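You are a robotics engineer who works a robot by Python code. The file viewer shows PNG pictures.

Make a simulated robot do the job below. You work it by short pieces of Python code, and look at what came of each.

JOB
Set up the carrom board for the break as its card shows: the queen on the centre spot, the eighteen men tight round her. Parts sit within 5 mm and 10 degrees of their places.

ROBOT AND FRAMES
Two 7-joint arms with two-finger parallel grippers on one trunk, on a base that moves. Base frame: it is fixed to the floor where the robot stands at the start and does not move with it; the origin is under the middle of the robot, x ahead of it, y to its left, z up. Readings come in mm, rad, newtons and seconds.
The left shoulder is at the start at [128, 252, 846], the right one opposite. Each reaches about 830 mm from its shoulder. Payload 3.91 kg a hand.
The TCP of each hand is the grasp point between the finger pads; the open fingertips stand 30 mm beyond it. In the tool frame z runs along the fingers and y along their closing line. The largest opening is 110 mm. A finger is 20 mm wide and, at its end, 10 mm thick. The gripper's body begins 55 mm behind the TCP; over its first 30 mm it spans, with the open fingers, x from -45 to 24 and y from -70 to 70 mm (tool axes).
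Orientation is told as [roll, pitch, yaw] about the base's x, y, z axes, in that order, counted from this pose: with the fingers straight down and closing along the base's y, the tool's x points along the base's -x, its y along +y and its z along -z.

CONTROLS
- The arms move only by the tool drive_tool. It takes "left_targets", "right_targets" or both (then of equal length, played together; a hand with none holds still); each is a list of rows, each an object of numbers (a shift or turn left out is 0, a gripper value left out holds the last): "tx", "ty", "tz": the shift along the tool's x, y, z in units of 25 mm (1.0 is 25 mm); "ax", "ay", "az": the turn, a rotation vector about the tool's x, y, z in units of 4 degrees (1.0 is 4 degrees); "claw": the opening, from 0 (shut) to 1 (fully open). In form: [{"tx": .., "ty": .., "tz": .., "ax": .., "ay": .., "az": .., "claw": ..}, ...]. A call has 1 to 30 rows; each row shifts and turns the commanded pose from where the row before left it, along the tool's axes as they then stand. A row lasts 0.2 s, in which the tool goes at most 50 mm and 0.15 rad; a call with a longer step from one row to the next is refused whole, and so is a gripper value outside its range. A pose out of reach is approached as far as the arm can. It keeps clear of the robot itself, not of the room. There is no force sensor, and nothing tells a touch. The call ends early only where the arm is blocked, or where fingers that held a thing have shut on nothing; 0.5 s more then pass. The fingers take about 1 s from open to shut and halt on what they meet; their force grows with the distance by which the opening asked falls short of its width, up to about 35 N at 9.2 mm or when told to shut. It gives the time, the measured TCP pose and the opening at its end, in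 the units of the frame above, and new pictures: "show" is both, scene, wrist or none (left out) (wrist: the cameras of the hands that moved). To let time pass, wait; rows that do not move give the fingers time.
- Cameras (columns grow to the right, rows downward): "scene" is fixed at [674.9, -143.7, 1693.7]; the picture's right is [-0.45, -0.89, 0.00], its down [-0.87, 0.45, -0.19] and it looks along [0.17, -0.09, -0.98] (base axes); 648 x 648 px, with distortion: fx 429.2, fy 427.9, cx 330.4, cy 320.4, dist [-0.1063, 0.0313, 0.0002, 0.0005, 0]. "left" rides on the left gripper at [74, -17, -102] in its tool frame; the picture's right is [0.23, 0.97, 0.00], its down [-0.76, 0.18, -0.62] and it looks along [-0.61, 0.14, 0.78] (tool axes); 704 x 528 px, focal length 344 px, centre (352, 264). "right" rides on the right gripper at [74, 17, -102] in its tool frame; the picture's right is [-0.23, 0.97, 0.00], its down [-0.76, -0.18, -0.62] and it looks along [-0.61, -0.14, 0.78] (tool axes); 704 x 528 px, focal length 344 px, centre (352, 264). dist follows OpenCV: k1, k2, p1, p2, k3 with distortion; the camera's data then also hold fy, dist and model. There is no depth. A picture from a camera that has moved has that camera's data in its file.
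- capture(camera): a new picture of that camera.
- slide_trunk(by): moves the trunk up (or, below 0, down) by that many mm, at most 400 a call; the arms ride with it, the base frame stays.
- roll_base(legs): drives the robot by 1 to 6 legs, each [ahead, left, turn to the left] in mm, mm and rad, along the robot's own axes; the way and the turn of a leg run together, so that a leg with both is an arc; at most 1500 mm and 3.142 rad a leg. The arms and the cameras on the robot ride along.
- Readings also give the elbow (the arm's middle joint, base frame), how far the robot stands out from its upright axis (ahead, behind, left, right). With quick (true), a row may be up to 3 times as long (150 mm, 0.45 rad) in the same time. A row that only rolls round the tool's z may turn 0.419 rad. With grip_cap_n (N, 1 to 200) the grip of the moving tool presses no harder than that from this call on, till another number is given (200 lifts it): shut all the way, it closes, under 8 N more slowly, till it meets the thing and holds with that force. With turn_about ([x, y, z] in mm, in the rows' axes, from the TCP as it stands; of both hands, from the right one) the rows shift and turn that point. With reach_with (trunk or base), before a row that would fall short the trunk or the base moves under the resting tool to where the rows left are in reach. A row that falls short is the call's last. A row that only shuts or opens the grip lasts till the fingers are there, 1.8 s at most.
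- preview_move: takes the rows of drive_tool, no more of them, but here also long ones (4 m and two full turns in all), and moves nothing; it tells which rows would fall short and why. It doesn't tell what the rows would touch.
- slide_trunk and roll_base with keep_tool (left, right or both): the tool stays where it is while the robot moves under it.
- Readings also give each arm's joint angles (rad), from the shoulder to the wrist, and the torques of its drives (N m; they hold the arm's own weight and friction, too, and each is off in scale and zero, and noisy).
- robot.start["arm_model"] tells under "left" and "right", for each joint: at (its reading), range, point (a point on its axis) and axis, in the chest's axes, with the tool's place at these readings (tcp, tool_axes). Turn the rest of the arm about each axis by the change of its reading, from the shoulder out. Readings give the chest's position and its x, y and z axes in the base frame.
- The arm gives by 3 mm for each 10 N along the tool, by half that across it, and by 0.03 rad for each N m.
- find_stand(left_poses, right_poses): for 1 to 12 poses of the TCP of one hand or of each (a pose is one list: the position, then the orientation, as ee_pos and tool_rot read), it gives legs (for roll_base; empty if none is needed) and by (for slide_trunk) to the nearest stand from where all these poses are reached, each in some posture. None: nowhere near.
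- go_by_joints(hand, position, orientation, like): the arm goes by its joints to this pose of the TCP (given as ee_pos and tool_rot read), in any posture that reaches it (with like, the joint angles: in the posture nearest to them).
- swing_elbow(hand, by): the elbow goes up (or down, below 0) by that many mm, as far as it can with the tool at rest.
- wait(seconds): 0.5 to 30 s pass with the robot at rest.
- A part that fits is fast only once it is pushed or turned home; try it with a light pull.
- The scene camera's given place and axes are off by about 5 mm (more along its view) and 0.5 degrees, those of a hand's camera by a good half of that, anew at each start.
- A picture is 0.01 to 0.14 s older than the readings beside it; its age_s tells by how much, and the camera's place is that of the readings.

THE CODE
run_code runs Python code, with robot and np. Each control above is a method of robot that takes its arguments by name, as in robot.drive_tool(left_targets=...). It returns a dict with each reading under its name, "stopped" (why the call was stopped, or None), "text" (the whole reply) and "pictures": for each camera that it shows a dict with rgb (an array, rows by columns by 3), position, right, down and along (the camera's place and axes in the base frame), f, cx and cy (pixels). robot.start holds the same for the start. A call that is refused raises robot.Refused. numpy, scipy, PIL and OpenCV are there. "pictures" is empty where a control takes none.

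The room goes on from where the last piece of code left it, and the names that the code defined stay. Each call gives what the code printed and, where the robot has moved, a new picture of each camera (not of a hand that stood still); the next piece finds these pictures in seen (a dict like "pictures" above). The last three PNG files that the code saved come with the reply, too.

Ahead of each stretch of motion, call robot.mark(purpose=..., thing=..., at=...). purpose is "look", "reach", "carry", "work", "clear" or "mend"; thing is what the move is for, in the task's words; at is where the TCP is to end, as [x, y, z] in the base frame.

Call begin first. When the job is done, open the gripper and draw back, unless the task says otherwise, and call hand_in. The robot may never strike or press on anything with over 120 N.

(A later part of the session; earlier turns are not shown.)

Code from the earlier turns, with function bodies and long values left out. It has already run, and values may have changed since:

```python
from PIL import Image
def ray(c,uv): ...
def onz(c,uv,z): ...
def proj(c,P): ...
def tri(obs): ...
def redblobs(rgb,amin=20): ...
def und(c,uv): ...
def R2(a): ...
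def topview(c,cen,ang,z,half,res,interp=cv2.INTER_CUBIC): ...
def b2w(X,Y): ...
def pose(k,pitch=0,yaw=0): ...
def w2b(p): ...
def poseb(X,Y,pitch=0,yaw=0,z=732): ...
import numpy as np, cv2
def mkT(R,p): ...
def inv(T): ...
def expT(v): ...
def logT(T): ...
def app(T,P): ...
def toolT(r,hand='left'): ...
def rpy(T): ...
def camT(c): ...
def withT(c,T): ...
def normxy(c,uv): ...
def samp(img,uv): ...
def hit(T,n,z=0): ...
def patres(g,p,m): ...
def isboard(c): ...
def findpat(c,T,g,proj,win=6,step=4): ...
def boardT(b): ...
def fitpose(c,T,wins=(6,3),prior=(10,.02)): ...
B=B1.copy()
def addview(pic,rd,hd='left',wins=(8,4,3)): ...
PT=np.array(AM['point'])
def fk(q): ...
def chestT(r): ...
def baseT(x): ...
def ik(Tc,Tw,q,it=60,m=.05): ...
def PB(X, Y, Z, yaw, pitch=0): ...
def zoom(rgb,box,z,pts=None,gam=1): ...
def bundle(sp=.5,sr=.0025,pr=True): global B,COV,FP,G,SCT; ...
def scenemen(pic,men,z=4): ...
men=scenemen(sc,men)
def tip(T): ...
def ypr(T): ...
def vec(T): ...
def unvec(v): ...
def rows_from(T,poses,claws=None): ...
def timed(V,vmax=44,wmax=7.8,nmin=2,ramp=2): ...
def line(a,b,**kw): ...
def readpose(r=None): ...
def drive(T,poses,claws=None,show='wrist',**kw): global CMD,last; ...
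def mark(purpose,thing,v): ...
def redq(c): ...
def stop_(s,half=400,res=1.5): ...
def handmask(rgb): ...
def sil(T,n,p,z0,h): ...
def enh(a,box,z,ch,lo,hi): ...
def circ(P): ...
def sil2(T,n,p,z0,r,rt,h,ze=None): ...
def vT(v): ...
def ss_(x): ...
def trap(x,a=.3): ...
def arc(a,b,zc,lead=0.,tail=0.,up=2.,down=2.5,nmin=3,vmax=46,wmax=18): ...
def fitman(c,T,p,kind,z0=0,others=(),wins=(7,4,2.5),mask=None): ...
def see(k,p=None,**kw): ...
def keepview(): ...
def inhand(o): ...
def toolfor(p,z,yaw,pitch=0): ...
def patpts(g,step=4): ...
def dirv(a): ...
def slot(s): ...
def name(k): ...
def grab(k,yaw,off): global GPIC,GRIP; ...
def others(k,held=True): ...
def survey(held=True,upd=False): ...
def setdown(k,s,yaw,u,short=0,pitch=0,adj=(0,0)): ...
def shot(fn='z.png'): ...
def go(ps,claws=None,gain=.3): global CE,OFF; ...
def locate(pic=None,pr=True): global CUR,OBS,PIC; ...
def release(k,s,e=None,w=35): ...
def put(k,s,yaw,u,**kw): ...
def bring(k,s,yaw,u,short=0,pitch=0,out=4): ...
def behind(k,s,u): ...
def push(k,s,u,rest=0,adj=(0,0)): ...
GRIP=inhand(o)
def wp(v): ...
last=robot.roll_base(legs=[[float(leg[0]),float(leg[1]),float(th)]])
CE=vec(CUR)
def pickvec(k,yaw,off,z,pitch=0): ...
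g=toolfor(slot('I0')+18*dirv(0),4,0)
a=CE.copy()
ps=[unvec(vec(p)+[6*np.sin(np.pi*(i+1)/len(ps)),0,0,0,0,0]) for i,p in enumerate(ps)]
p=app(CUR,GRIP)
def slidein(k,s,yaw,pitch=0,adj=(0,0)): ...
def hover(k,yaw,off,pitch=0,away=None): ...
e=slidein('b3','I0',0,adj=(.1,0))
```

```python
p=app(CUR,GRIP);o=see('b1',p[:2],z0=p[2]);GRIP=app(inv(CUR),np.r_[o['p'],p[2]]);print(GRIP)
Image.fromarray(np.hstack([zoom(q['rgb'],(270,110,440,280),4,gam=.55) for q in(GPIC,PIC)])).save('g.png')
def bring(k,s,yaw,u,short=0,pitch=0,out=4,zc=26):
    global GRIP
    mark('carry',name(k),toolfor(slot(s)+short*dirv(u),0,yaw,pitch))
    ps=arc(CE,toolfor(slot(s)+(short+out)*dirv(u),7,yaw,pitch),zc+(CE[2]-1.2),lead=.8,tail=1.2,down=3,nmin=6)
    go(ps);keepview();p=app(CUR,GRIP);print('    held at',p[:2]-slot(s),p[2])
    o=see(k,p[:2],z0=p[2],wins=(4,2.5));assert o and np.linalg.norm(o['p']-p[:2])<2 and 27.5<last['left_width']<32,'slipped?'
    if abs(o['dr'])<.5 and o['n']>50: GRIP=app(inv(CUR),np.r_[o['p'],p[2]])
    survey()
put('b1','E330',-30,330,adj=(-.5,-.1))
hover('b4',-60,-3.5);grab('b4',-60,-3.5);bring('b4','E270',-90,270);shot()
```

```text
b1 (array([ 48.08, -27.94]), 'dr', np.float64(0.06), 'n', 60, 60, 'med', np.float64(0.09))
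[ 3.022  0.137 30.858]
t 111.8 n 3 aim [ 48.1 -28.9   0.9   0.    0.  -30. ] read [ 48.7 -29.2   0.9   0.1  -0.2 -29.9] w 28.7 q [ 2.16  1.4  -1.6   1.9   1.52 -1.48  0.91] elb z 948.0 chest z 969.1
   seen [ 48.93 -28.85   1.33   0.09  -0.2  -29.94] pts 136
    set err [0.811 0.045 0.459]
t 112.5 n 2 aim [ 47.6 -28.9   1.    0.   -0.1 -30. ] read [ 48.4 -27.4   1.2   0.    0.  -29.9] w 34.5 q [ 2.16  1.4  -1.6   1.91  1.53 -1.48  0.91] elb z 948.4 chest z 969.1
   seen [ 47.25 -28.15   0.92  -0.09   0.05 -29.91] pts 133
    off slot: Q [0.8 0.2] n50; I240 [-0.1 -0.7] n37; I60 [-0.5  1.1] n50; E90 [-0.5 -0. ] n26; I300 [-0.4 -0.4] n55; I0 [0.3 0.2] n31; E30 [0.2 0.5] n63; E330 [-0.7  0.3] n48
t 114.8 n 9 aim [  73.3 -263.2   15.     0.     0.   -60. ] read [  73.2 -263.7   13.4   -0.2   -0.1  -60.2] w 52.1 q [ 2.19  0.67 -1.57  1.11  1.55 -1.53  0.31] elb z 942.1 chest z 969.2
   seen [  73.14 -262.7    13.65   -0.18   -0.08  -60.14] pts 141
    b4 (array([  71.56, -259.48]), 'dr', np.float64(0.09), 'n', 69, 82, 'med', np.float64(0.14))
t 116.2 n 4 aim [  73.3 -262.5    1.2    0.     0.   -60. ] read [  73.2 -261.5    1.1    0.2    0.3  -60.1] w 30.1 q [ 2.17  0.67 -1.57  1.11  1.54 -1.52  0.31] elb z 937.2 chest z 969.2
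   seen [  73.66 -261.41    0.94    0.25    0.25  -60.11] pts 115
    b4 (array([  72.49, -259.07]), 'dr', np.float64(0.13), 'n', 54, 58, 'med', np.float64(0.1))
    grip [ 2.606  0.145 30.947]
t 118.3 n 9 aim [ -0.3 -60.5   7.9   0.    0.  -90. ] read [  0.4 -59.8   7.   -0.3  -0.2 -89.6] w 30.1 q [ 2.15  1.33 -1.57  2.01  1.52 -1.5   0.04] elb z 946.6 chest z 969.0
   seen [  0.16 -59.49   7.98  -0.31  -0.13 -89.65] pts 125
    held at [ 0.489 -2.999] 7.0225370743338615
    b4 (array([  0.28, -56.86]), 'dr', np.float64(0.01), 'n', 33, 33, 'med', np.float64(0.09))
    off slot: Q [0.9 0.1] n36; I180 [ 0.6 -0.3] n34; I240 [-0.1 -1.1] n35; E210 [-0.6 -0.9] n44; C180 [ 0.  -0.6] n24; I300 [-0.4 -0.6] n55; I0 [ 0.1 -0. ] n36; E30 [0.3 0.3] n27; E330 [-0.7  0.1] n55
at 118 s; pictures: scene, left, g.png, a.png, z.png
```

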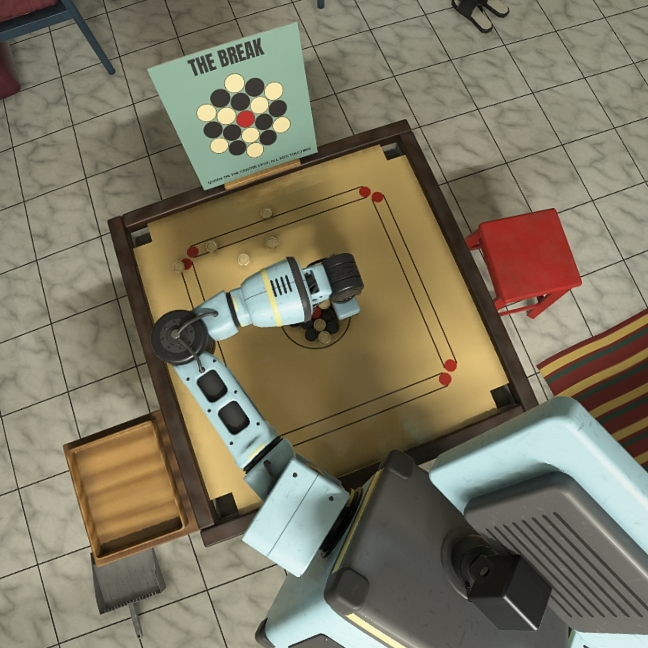

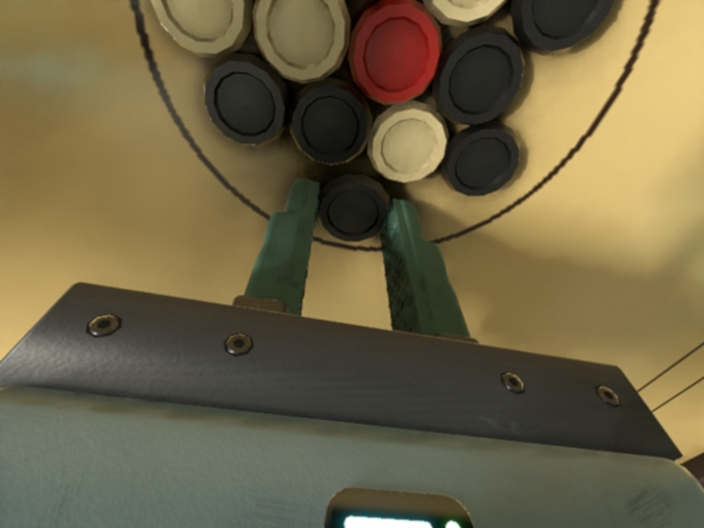

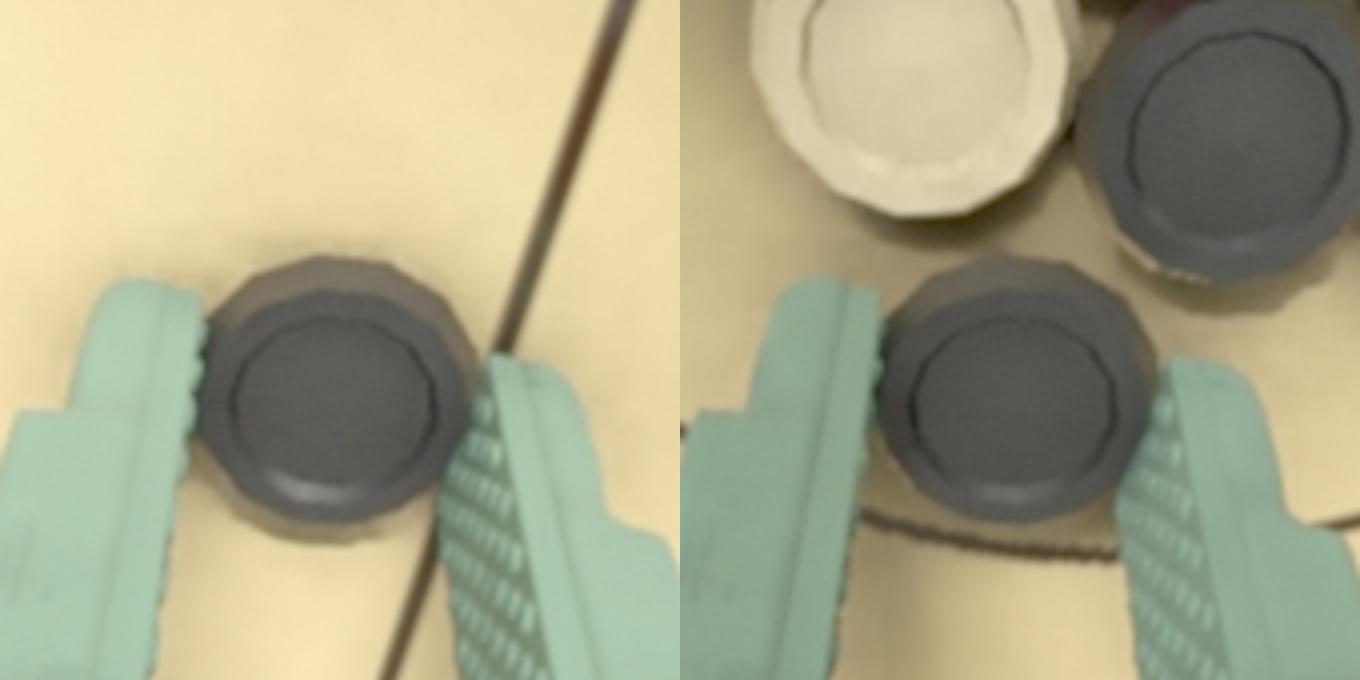

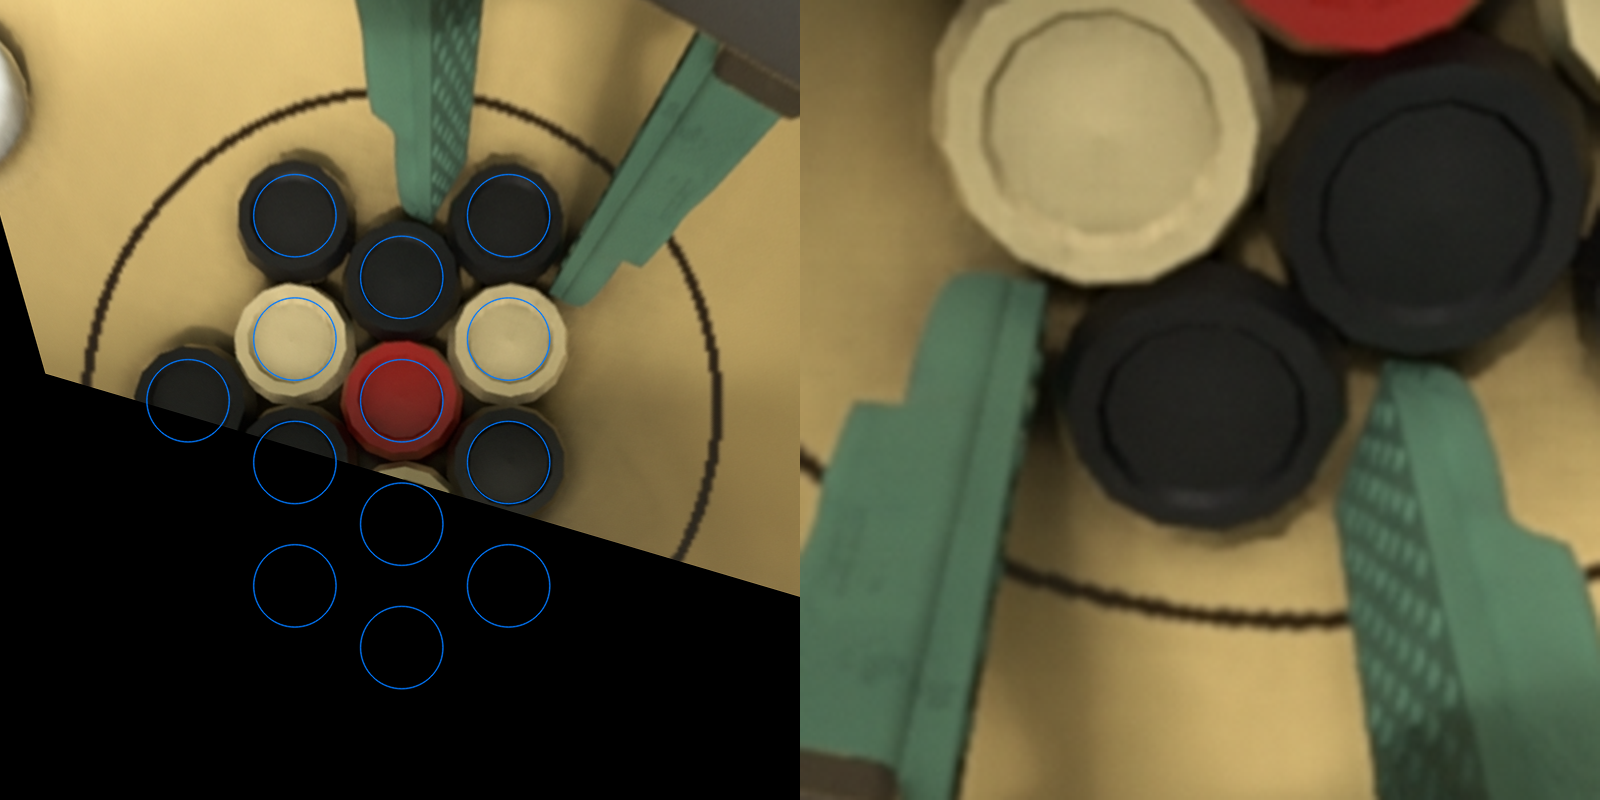

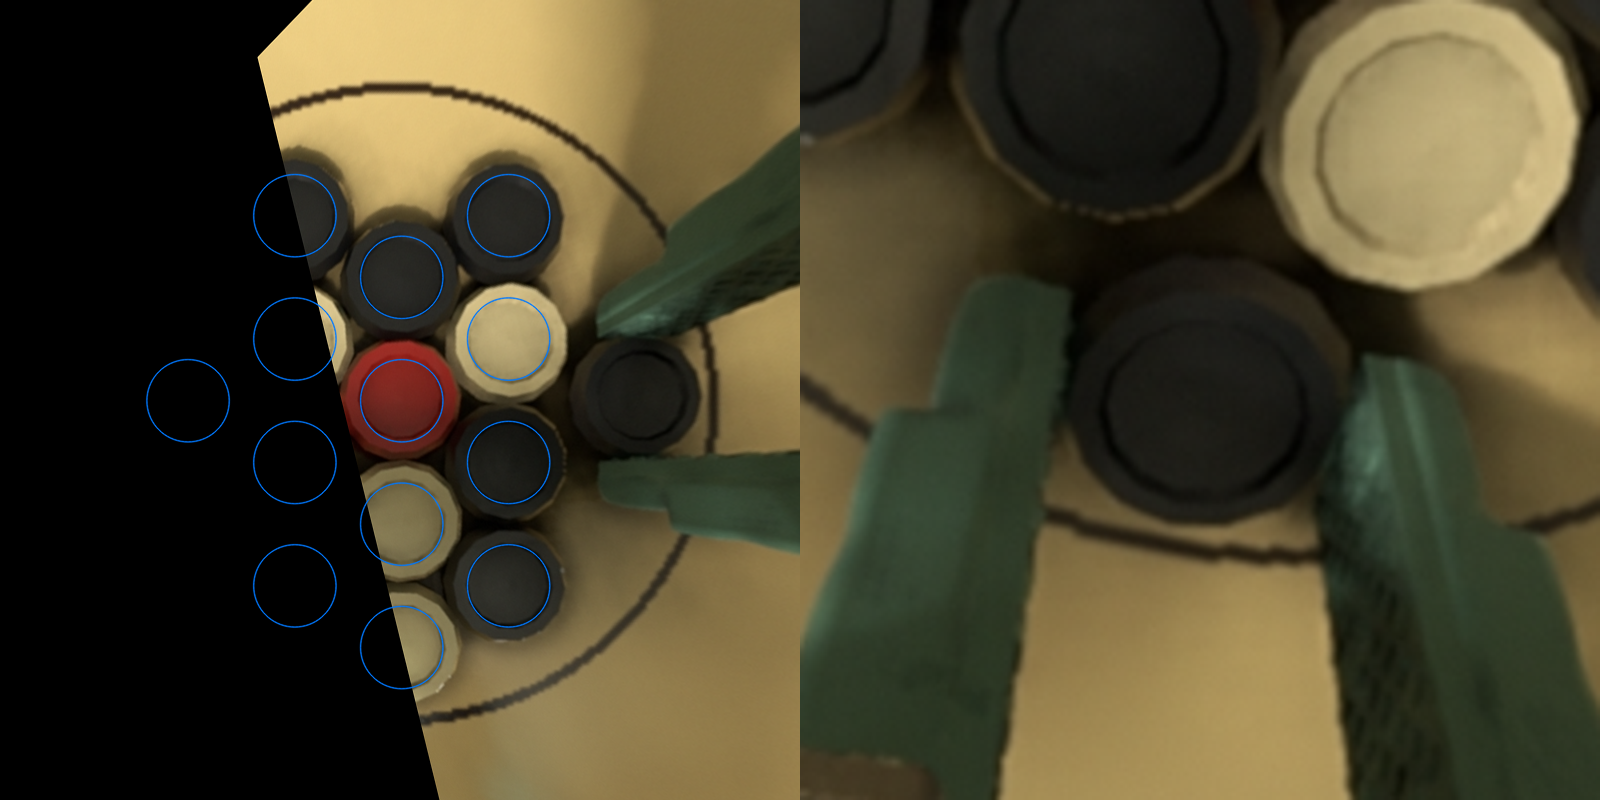

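```python
def grab_edge(k,yaw,off,pitch=0,z=1.2):
    global GRIP,GPIC
    go(arc(CE,pickvec(k,yaw,off,z,pitch),CE[2],tail=1,down=3,nmin=3),[48,44,40])
    o=see(k);assert o and o['n']>40 and np.linalg.norm(o['p']-men[k])<2.5
    men[k]=o['p'];err=(o['p']-vec(CUR)[:2])@dirv(yaw)-off;ez=vec(CUR)[2]-z;print('    offset err',round(err,2),round(ez,2))
    v=CE.copy()
    if abs(err)>.7 or ez>1.2:
        v[:2]+=.75*err*dirv(yaw);v[2]-=.7*max(ez,0);go([unvec(v)]*2,[None,24],gain=.15)
    else: go([unvec(v)],[24],gain=.15)
    o=see(k,wins=(4,2.5));assert o and o['n']>30 and 27<last['left_width']<32,'grip?'
    GRIP=inhand(o);GPIC=PIC;print('    grip',GRIP);assert abs(GRIP[0])<12.8
def bring_round(k,s,yaw,ctrl,pitch=0,out=7,zc=18):
    global GRIP
    u=float(s[1:]);mark('carry',name(k),toolfor(slot(s),0,yaw,pitch))
    a=CE.copy();b=toolfor(slot(s)+out*dirv(u),6,yaw,pitch);d=(b-a)[:2];ps=[]
    for p in arc(a,b,zc+a[2],lead=.8,tail=1.,down=3,nmin=6,vmax=38):
        v=vec(p);t=(v-a)[:2]@d/(d@d);v[:2]=(1-t)**2*a[:2]+2*t*(1-t)*np.array(ctrl)+t*t*b[:2];ps.append(unvec(v))
    go(ps);keepview();p=app(CUR,GRIP);print('    held at',p[:2]-slot(s),p[2])
    o=see(k,p[:2],z0=p[2],wins=(4,2.5))
    Image.fromarray(np.hstack([zoom(q['rgb'],(270,120,440,290),4) for q in(GPIC,PIC)])).save('g.png')
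    assert o and np.linalg.norm(o['p']-p[:2])<1.5 and 27<last['left_width']<32,'slipped?'
    if abs(o['dr'])<.55 and o['n']>50: GRIP=app(inv(CUR),np.r_[o['p'],p[2]])
    survey();shot()
put('b4','E270',-90,270,adj=(-.5,-.3))
hover('w4',-75,-11);grab_edge('w4',-75,-11);bring_round('w4','C300',-60,(115,-50))
```

```text
t 119.2 n 3 aim [ -0.8 -56.8   0.9   0.    0.  -90. ] read [ -0.8 -56.8   1.1   0.1  -0.4 -90. ] w 30.1 q [ 2.14  1.34 -1.58  2.03  1.5  -1.48  0.04] elb z 946.6 chest z 969.1
   seen [ -0.87 -57.9    0.92   0.12  -0.45 -89.98] pts 130
    set err [-0.022 -1.121 -0.049]
t 119.9 n 2 aim [ -0.8 -56.    0.9   0.   -0.1 -90. ] read [ -0.9 -57.    0.2   0.3   0.2 -90. ] w 34.7 q [ 2.14  1.34 -1.58  2.03  1.5  -1.49  0.05] elb z 947.5 chest z 969.0
   seen [ -1.01 -56.42   0.72   0.34   0.21 -89.96] pts 132
    off slot: Q [ 0.9 -0.1] n46; I180 [ 0.5 -0.3] n38; I60 [0.7 2.1] n29; E210 [-0.5 -1. ] n44; C180 [ 0.  -0.4] n31; I300 [-0.5 -0.7] n52; I0 [ 0.2 -0. ] n32; E30 [0.3 0.2] n29; E330 [-0.6  0. ] n56; E270 [-0.8 -0.7] n32
t 122.2 n 9 aim [206.6  26.1  15.    0.    0.  -75. ] read [206.9  24.   14.6   0.    0.  -75. ] w 52.1 q [ 2.19  1.31 -1.58  1.25  1.58 -1.52 -0.44] elb z 951.0 chest z 967.3
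   seen [206.66  26.54  14.46  -0.16  -0.08 -75.09] pts 135
    w4 (array([203.79,  37.39]), 'dr', np.float64(0.33), 'n', 84, 90, 'med', np.float64(0.09))
t 123.0 n 3 aim [206.6  26.8   1.2   0.    0.  -75. ] read [206.4  25.7   0.7   0.    0.  -75. ] w 39.8 q [ 2.16  1.31 -1.58  1.25  1.58 -1.48 -0.44] elb z 945.9 chest z 967.3
   seen [205.74  26.81   1.72  -0.08  -0.03 -75.07] pts 106
    w4 (array([203.84,  37.4 ]), 'dr', np.float64(0.33), 'n', 85, 92, 'med', np.float64(0.1))
    offset err 0.28 0.52
t 123.5 n 1 aim [206.4  26.8   1.4  -0.   -0.  -75. ] read [206.5  25.5   0.9   0.1   0.  -75. ] w 29.0 q [ 2.16  1.31 -1.58  1.25  1.58 -1.48 -0.44] elb z 945.9 chest z 967.3
   seen [205.95  26.62   0.92   0.02  -0.05 -75.05] pts 100
    w4 (array([202.93,  37.25]), 'dr', np.float64(0.32), 'n', 69, 72, 'med', np.float64(0.11))
    grip [11.055 -0.175 30.912]
t 125.8 n 10 aim [ 39.8 -69.4   6.9   0.    0.  -60. ] read [ 40.4 -68.3   6.3   0.1   0.4 -60.1] w 29.0 q [ 2.17  1.29 -1.58  1.86  1.54 -1.51  0.45] elb z 947.4 chest z 966.9
   seen [ 39.98 -69.47   6.98   0.03   0.4  -60.11] pts 124
    held at [ 3.663 -6.086] 6.143452146639447
    w4 (array([ 34.37, -59.98]), 'dr', np.float64(0.36), 'n', 74, 75, 'med', np.float64(0.09))
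    off slot: Q [ 1.3 -0.3] n15; I300 [-0.6 -0.5] n48; I0 [0. 0.] n37; E30 [0.4 0.2] n34; E330 [-0.7 -0. ] n59; E270 [-1.6 -0.9] n56
at 126 s; pictures: scene, left, a.png, g.png, z.png
```

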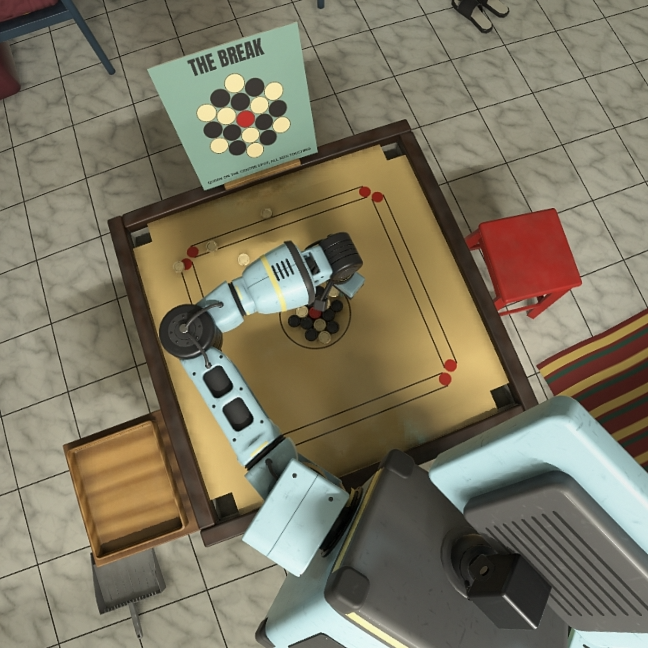

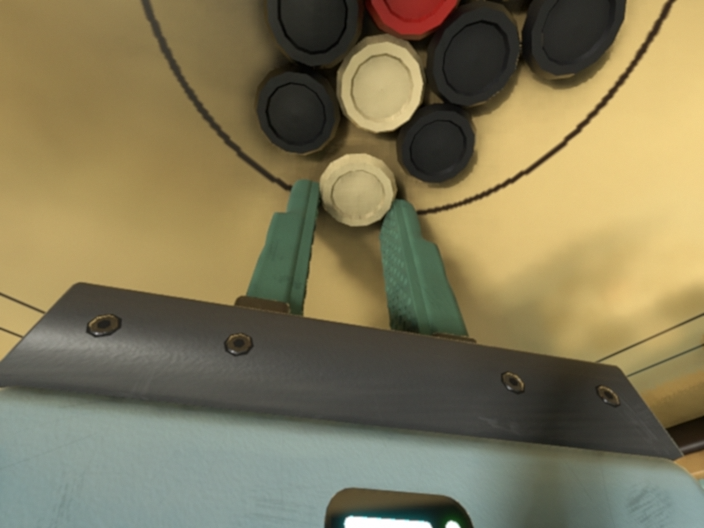

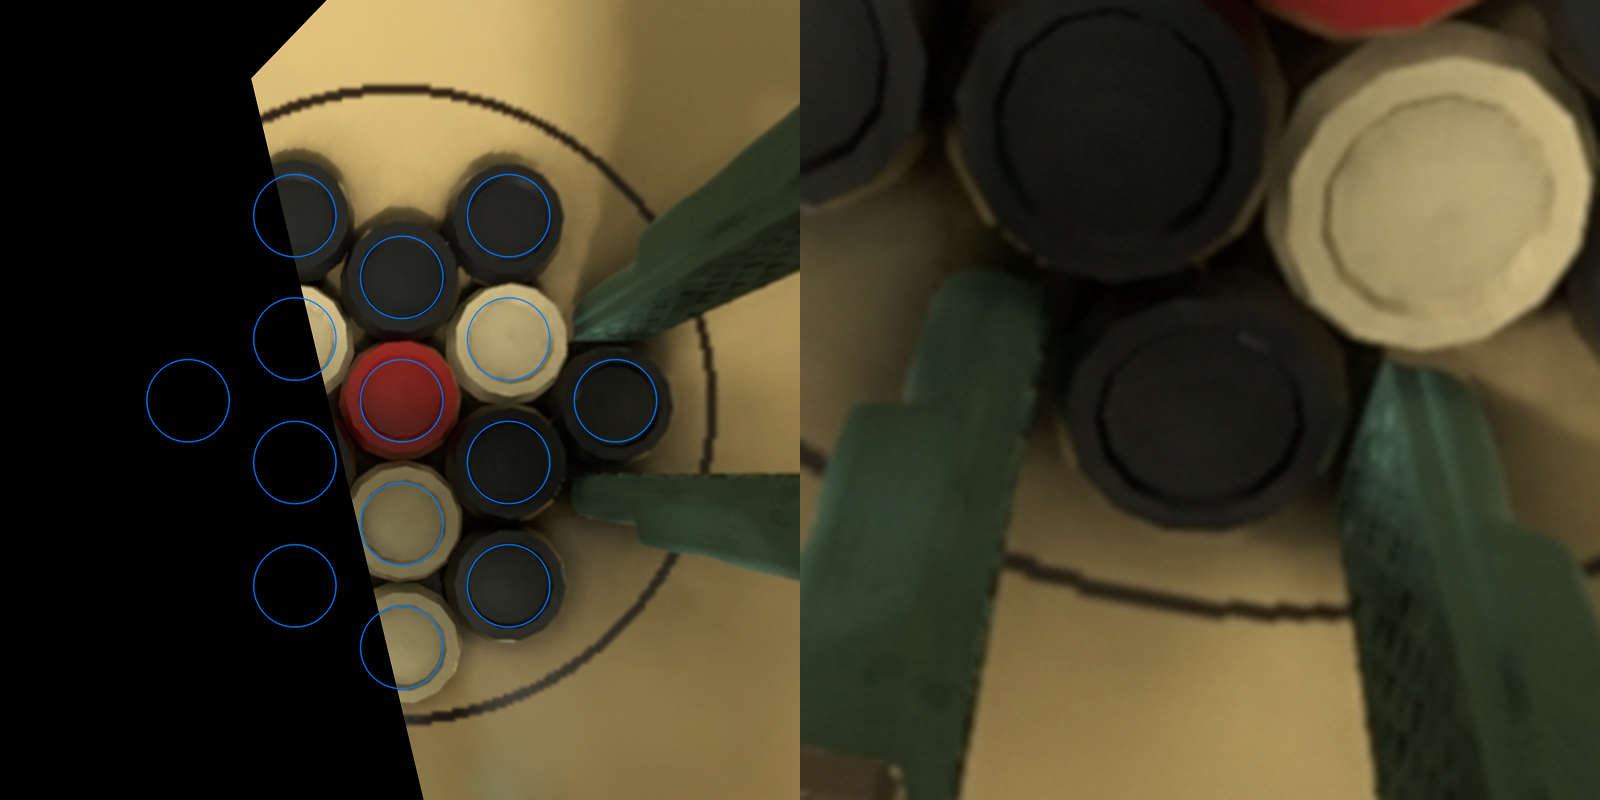

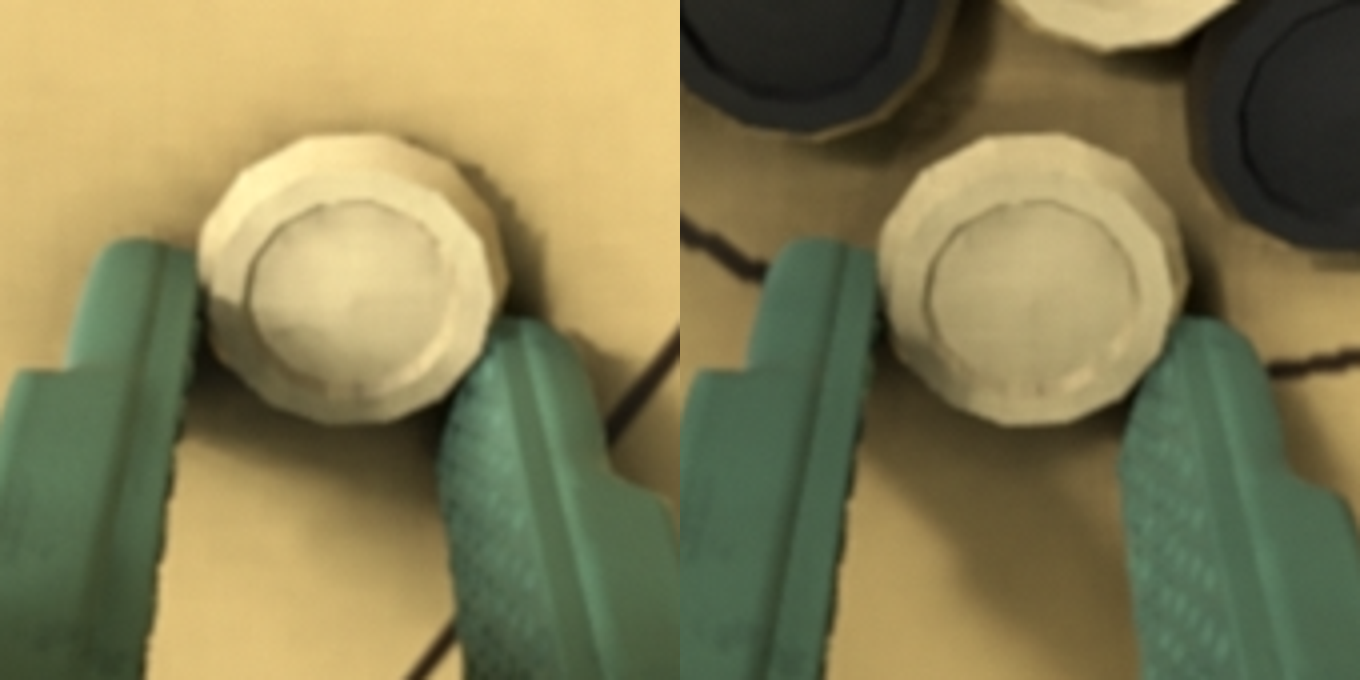

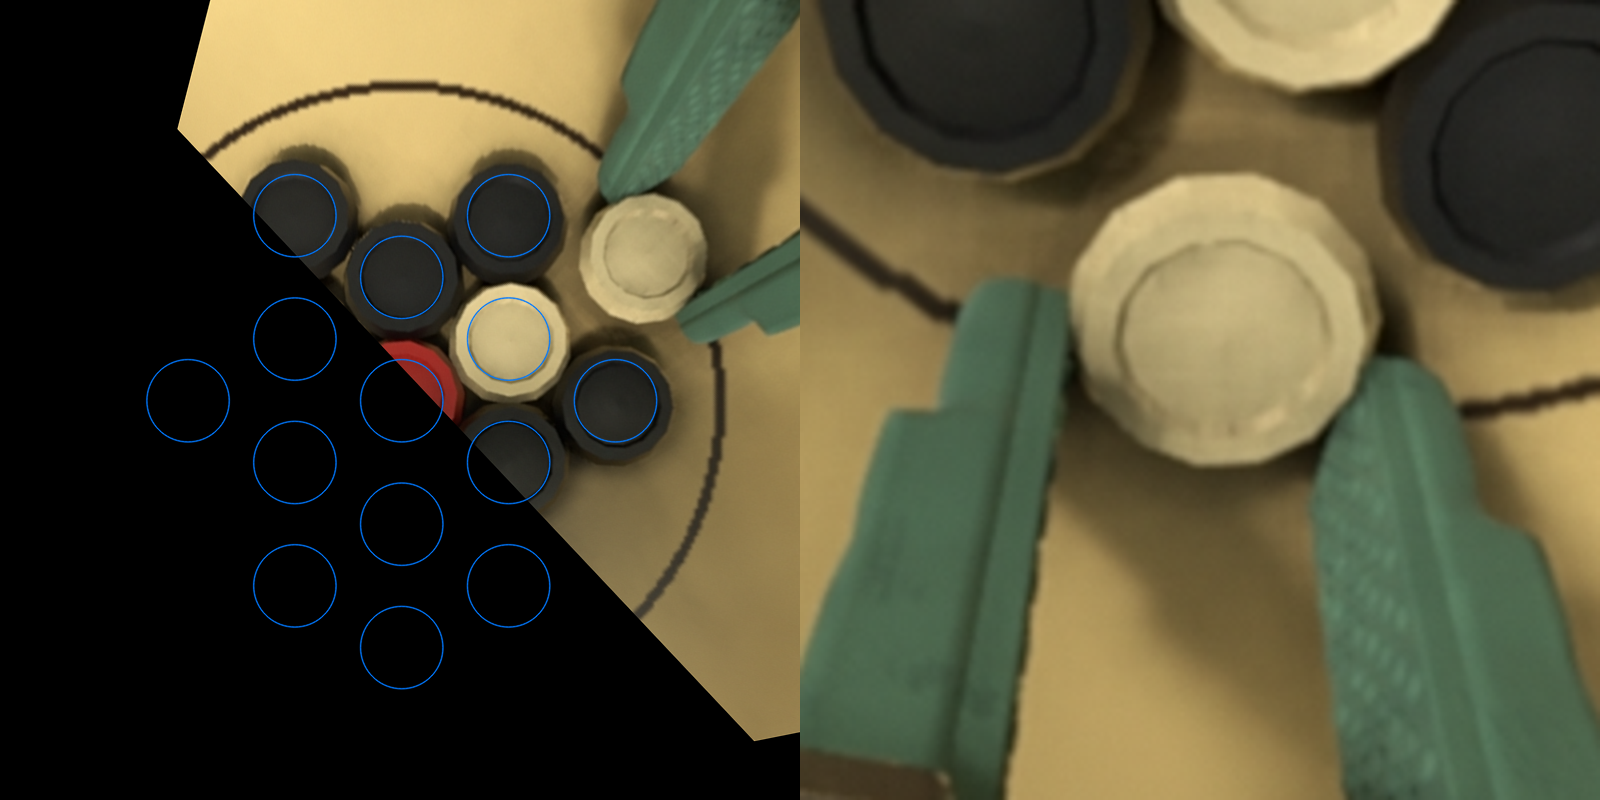

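```python
def corner(k,s,yaw,adj=(0,0),pitch=0):
    e=slidein(k,s,yaw,pitch,adj);assert np.hypot(*e[:2])<2 and e[2]<1.3
    release(k,s,e);shot('a.png')
for j,o in survey().items():
    if o['n']>45: men[j]=o['p']
corner('w4','C300',-60,adj=(-.9,-.2))
hover('w5',-88,-11,away=300);grab_edge('w5',-88,-11);bring_round('w5','C240',-120,(85,-30),zc=24)
```

```text
off slot: Q [ 1.3 -0.3] n15; I300 [-0.6 -0.5] n48; I0 [0. 0.] n37; E30 [0.4 0.2] n34; E330 [-0.7 -0. ] n59; E270 [-1.6 -0.9] n56
t 126.9 n 4 aim [ 35.4 -63.6   1.    0.    0.  -60. ] read [ 35.3 -63.8   1.    0.2   0.  -60.1] w 29.0 q [ 2.16  1.31 -1.59  1.89  1.52 -1.49  0.46] elb z 946.5 chest z 966.9
   seen [ 35.87 -64.11   0.99   0.32  -0.02 -60.15] pts 126
    set err [ 0.52  -0.533  0.077]
t 127.9 n 1 aim [ 35.5 -63.7   1.    0.1  -0.  -60. ] read [ 35.3 -63.8   1.    0.2   0.  -60.1] w 35.1 q [ 2.16  1.31 -1.59  1.89  1.52 -1.49  0.46] elb z 946.5 chest z 966.9
   seen [ 35.26 -63.6    0.97   0.32   0.01 -60.14] pts 125
    off slot: Q [0.9 0. ] n21; I240 [-0.2 -0.7] n21; I60 [-1.3  0.5] n16; I300 [-0.5 -0.6] n41; I0 [0.2 0.1] n39; E30 [0.4 0.4] n50; E330 [-0.8 -0. ] n43; E270 [-1.6 -0.7] n39; C300 [-1.  -0.2] n61
t 130.3 n 10 aim [187.6 105.6  15.    0.    0.  -88. ] read [186.5 105.3  12.6  -0.3  -0.2 -87.9] w 51.9 q [ 2.08  1.54 -1.48  1.43  1.58 -1.51 -0.71] elb z 952.3 chest z 966.9
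   seen [186.26 105.63  14.25  -0.25  -0.21 -87.88] pts 104
    w5 (array([187.57, 116.66]), 'dr', np.float64(0.28), 'n', 71, 74, 'med', np.float64(0.11))
t 131.2 n 3 aim [188.  105.7   1.2   0.    0.  -88. ] read [188.5 105.7   0.6  -0.2  -0.1 -87.9] w 39.5 q [ 2.05  1.53 -1.49  1.42  1.58 -1.47 -0.72] elb z 947.7 chest z 966.9
   seen [188.09 106.01   1.52  -0.17  -0.13 -87.86] pts 85
    w5 (array([187.6 , 116.87]), 'dr', np.float64(0.28), 'n', 69, 71, 'med', np.float64(0.11))
    offset err 0.13 0.32
t 131.8 n 1 aim [188.  105.8   1.3  -0.1  -0.  -88. ] read [188.5 105.8   0.6  -0.2  -0.1 -87.9] w 28.8 q [ 2.05  1.53 -1.49  1.42  1.58 -1.47 -0.72] elb z 948.5 chest z 966.9
   seen [188.05 105.96   0.98  -0.18  -0.12 -87.84] pts 92
    w5 (array([187.55, 117.11]), 'dr', np.float64(0.33), 'n', 56, 58, 'med', np.float64(0.1))
    grip [11.165 -0.068 30.958]
t 134.7 n 13 aim [ -40.1  -69.6    7.     0.     0.  -120. ] read [ -39.2  -71.7    5.5   -0.2    0.3 -119.6] w 28.8 q [ 2.05  1.29 -1.46  2.12  1.49 -1.54 -0.33] elb z 937.3 chest z 967.3
   seen [ -39.96  -70.44    6.49   -0.1     0.22 -119.6 ] pts 106
    held at [-3.452 -6.814] 5.577704123438579
    w5 (array([-34.39, -60.68]), 'dr', np.float64(0.37), 'n', 69, 70, 'med', np.float64(0.11))
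    off slot: Q [ 0.7 -0.2] n16; I180 [0.  0.5] n28; I240 [ 0.1 -0.9] n30; E210 [-0.6 -0.7] n47; C180 [ 0. -0.] n36; I300 [-0.3 -0.6] n33; E330 [-0.5  0.2] n27; E270 [-0.5 -1.7] n36; C300 [-0.8 -0.1] n68
at 135 s; pictures: scene, left, a.png, g.png, z.png
```

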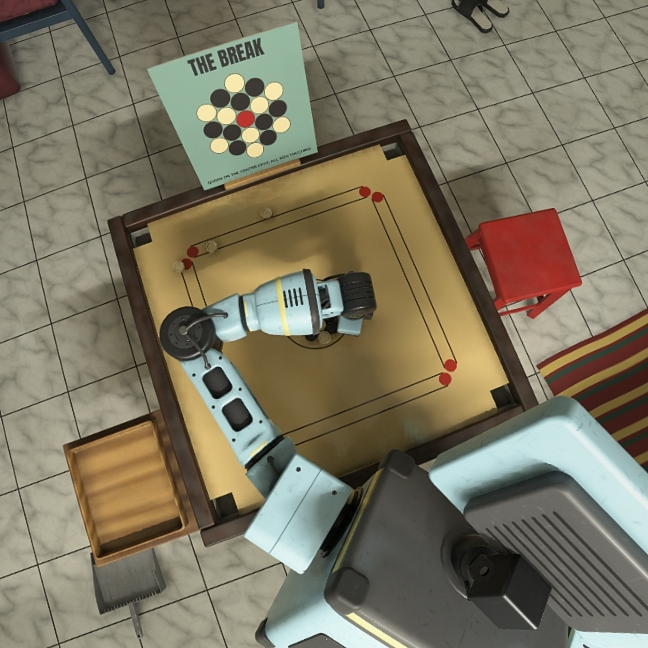

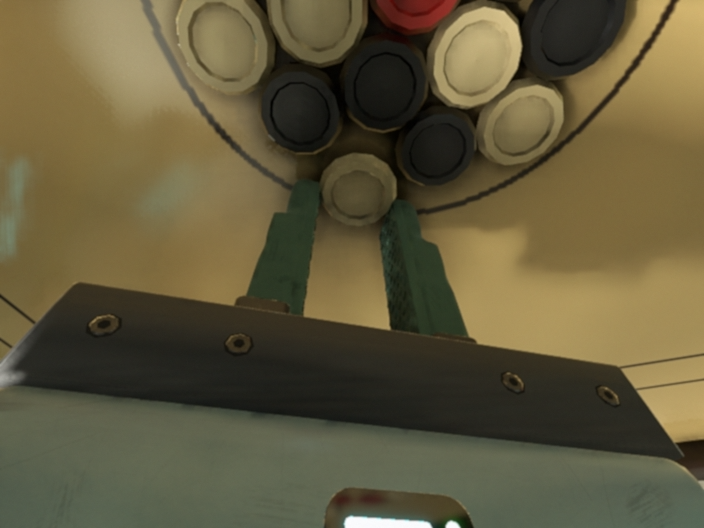

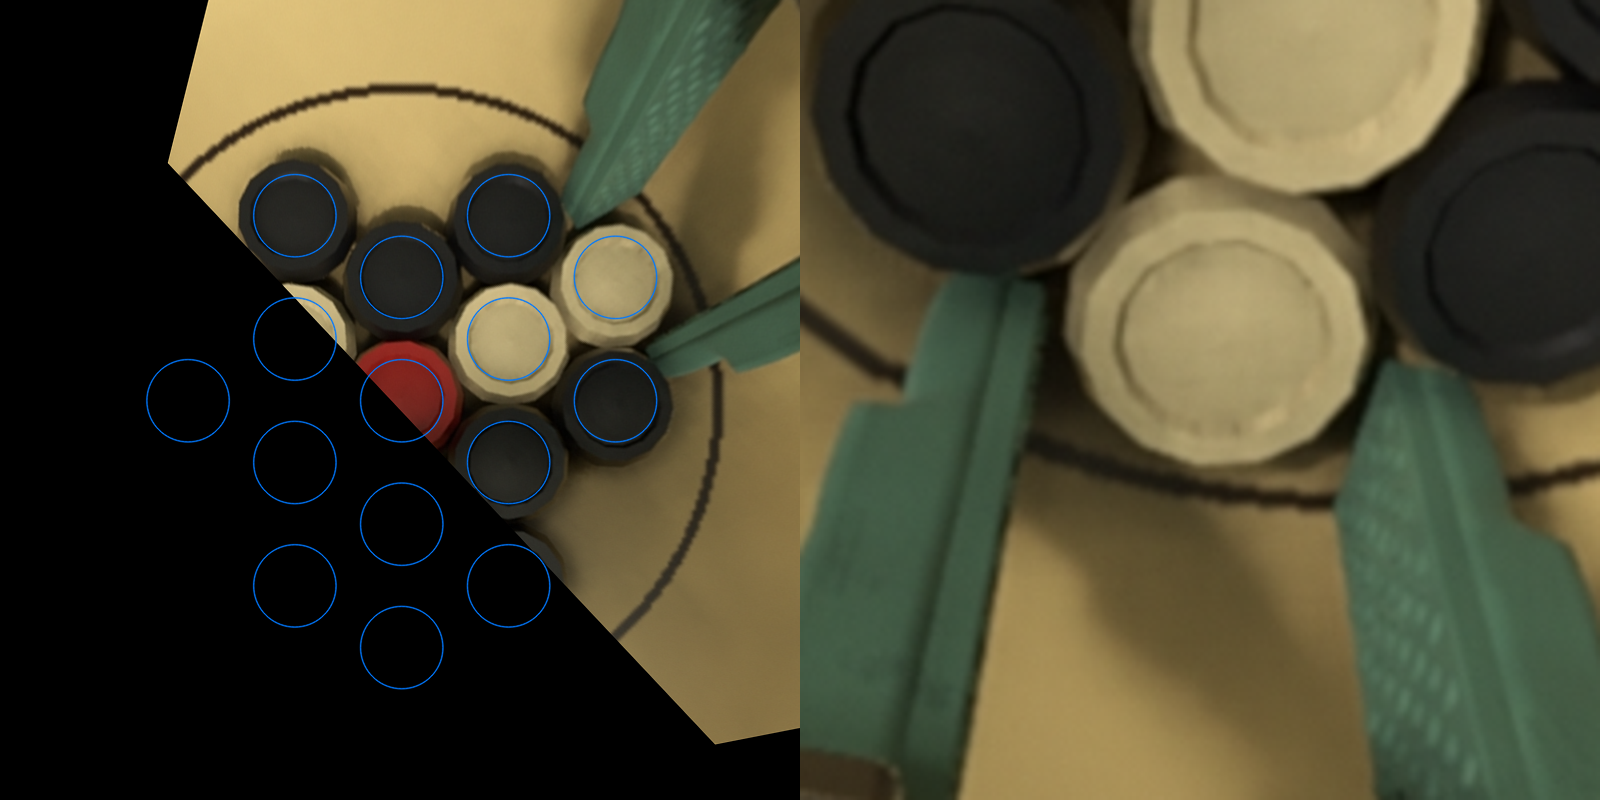

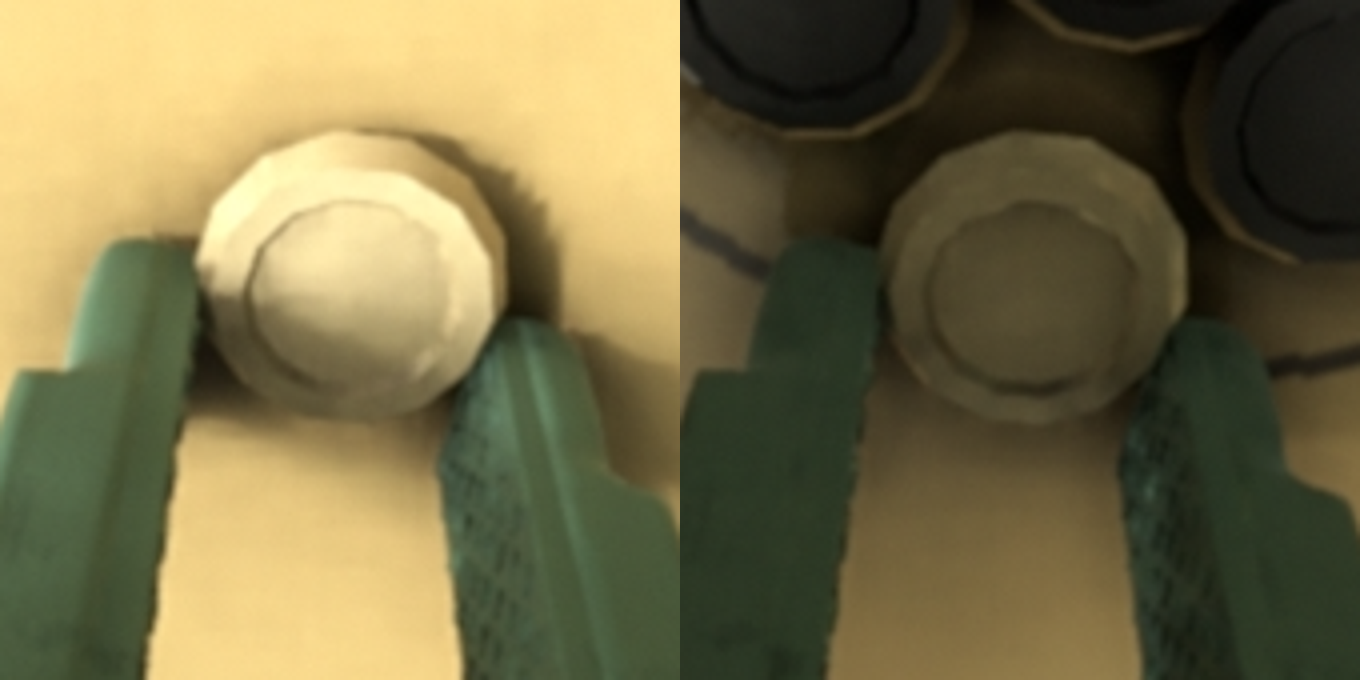

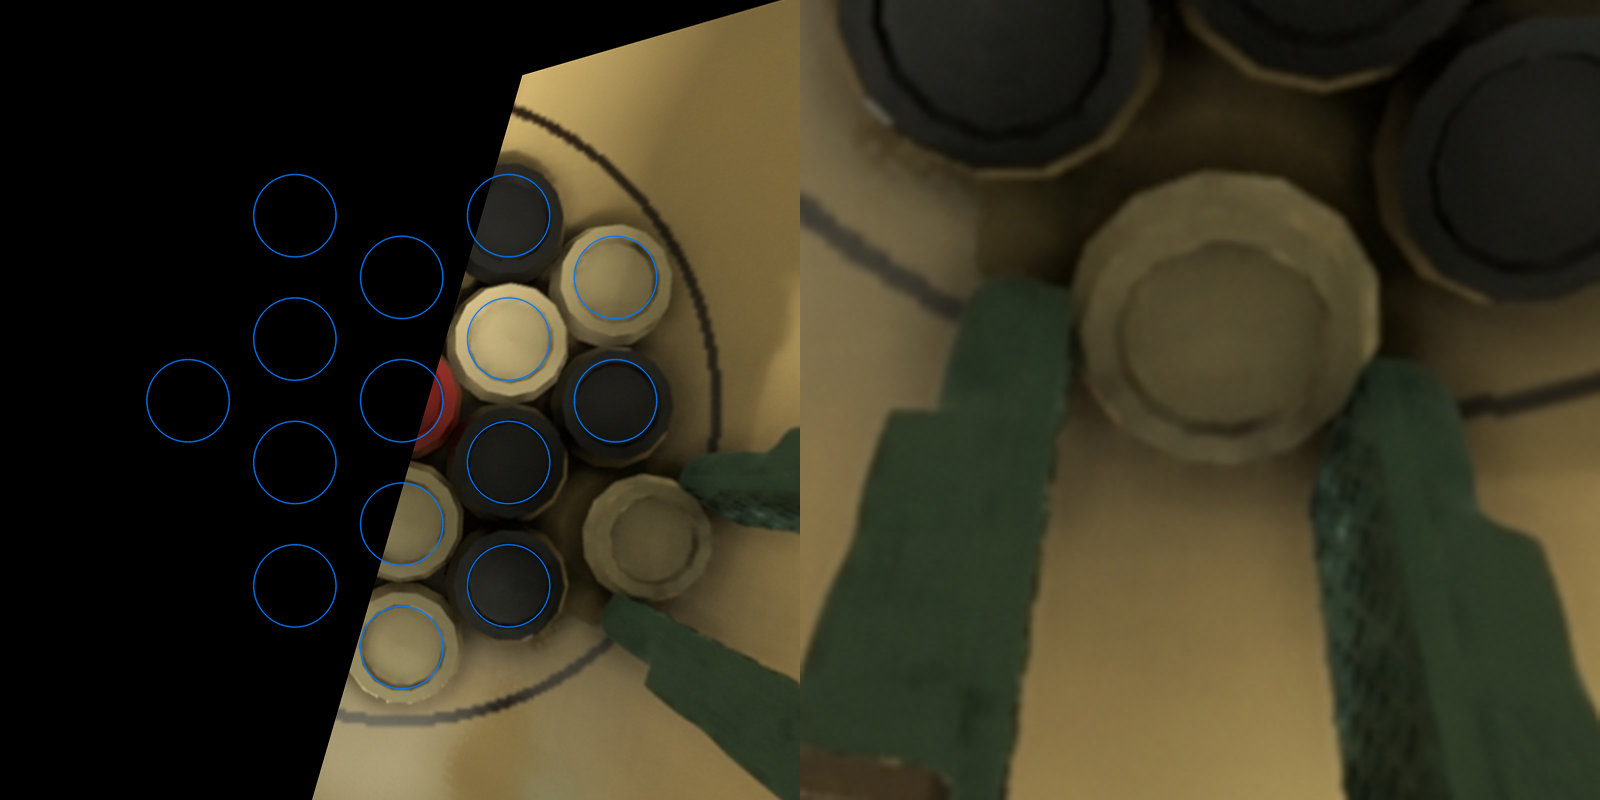

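```python
corner('w5','C240',-120,adj=(-.7,-.7))
Tc=chestT(last);print('shoulder_b',w2b(app(Tc,PT[1])),last['robot x, y, heading'])
for v in(pickvec('w1',-50,11,1.2),np.r_[slot('C120')+18*dirv(120),7,0,0,-60]):
    q,e=ik(Tc,boardT(B)@unvec(v),last['left_joint angles']);print(q,e)
ps=arc(CE,pickvec('w1',-50,11,1.2),26,lead=1.2,up=2.2,down=2.5,nmin=5)
print(robot.preview_move(left_targets=rows_from(unvec(CE),ps+[unvec(np.r_[slot('C120')+18*dirv(120),7,0,0,-60])]))['text'])
```

```text
t 135.7 n 4 aim [ -37.4  -64.3    1.1    0.     0.  -120. ] read [ -38.   -66.3    0.7   -0.1   -0.1 -120.3] w 28.8 q [ 2.04  1.31 -1.46  2.13  1.48 -1.52 -0.36] elb z 937.9 chest z 967.4
   seen [ -38.42  -66.01    0.75    0.05   -0.03 -120.3 ] pts 109
    set err [-0.985 -1.732 -0.218]
t 136.4 n 2 aim [ -36.7  -63.1    1.     0.    -0.  -120.1] read [ -36.9  -62.9    1.1    0.     0.  -120.2] w 35.1 q [ 2.04  1.32 -1.46  2.13  1.48 -1.52 -0.36] elb z 935.2 chest z 967.4
   seen [ -36.8   -62.97    0.82    0.11   -0.1  -120.23] pts 99
    off slot: Q [0.9 0.1] n23; I180 [-0.4 -0. ] n51; I240 [-0.1 -1. ] n32; E210 [-0.8 -1. ] n32; C180 [ 0.  -0.1] n61; I300 [-0.3 -0.5] n42; E330 [-0.6  0.1] n40; E270 [-1.2  0.1] n24; C300 [-0.9 -0.2] n62; C240 [-1.  -2.7] n70
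shoulder_b [-333.542  143.114] [297.9, -85.0, -1.039]
[ 2.093  1.086 -1.425  0.713  1.513 -1.533 -0.322] 0.0029349345887518907
[ 2.002  1.771 -1.472  2.346  1.512 -1.444  0.461] 0.0006320237779583709
every row is in reach
at 136 s; pictures: scene, left, a.png
```

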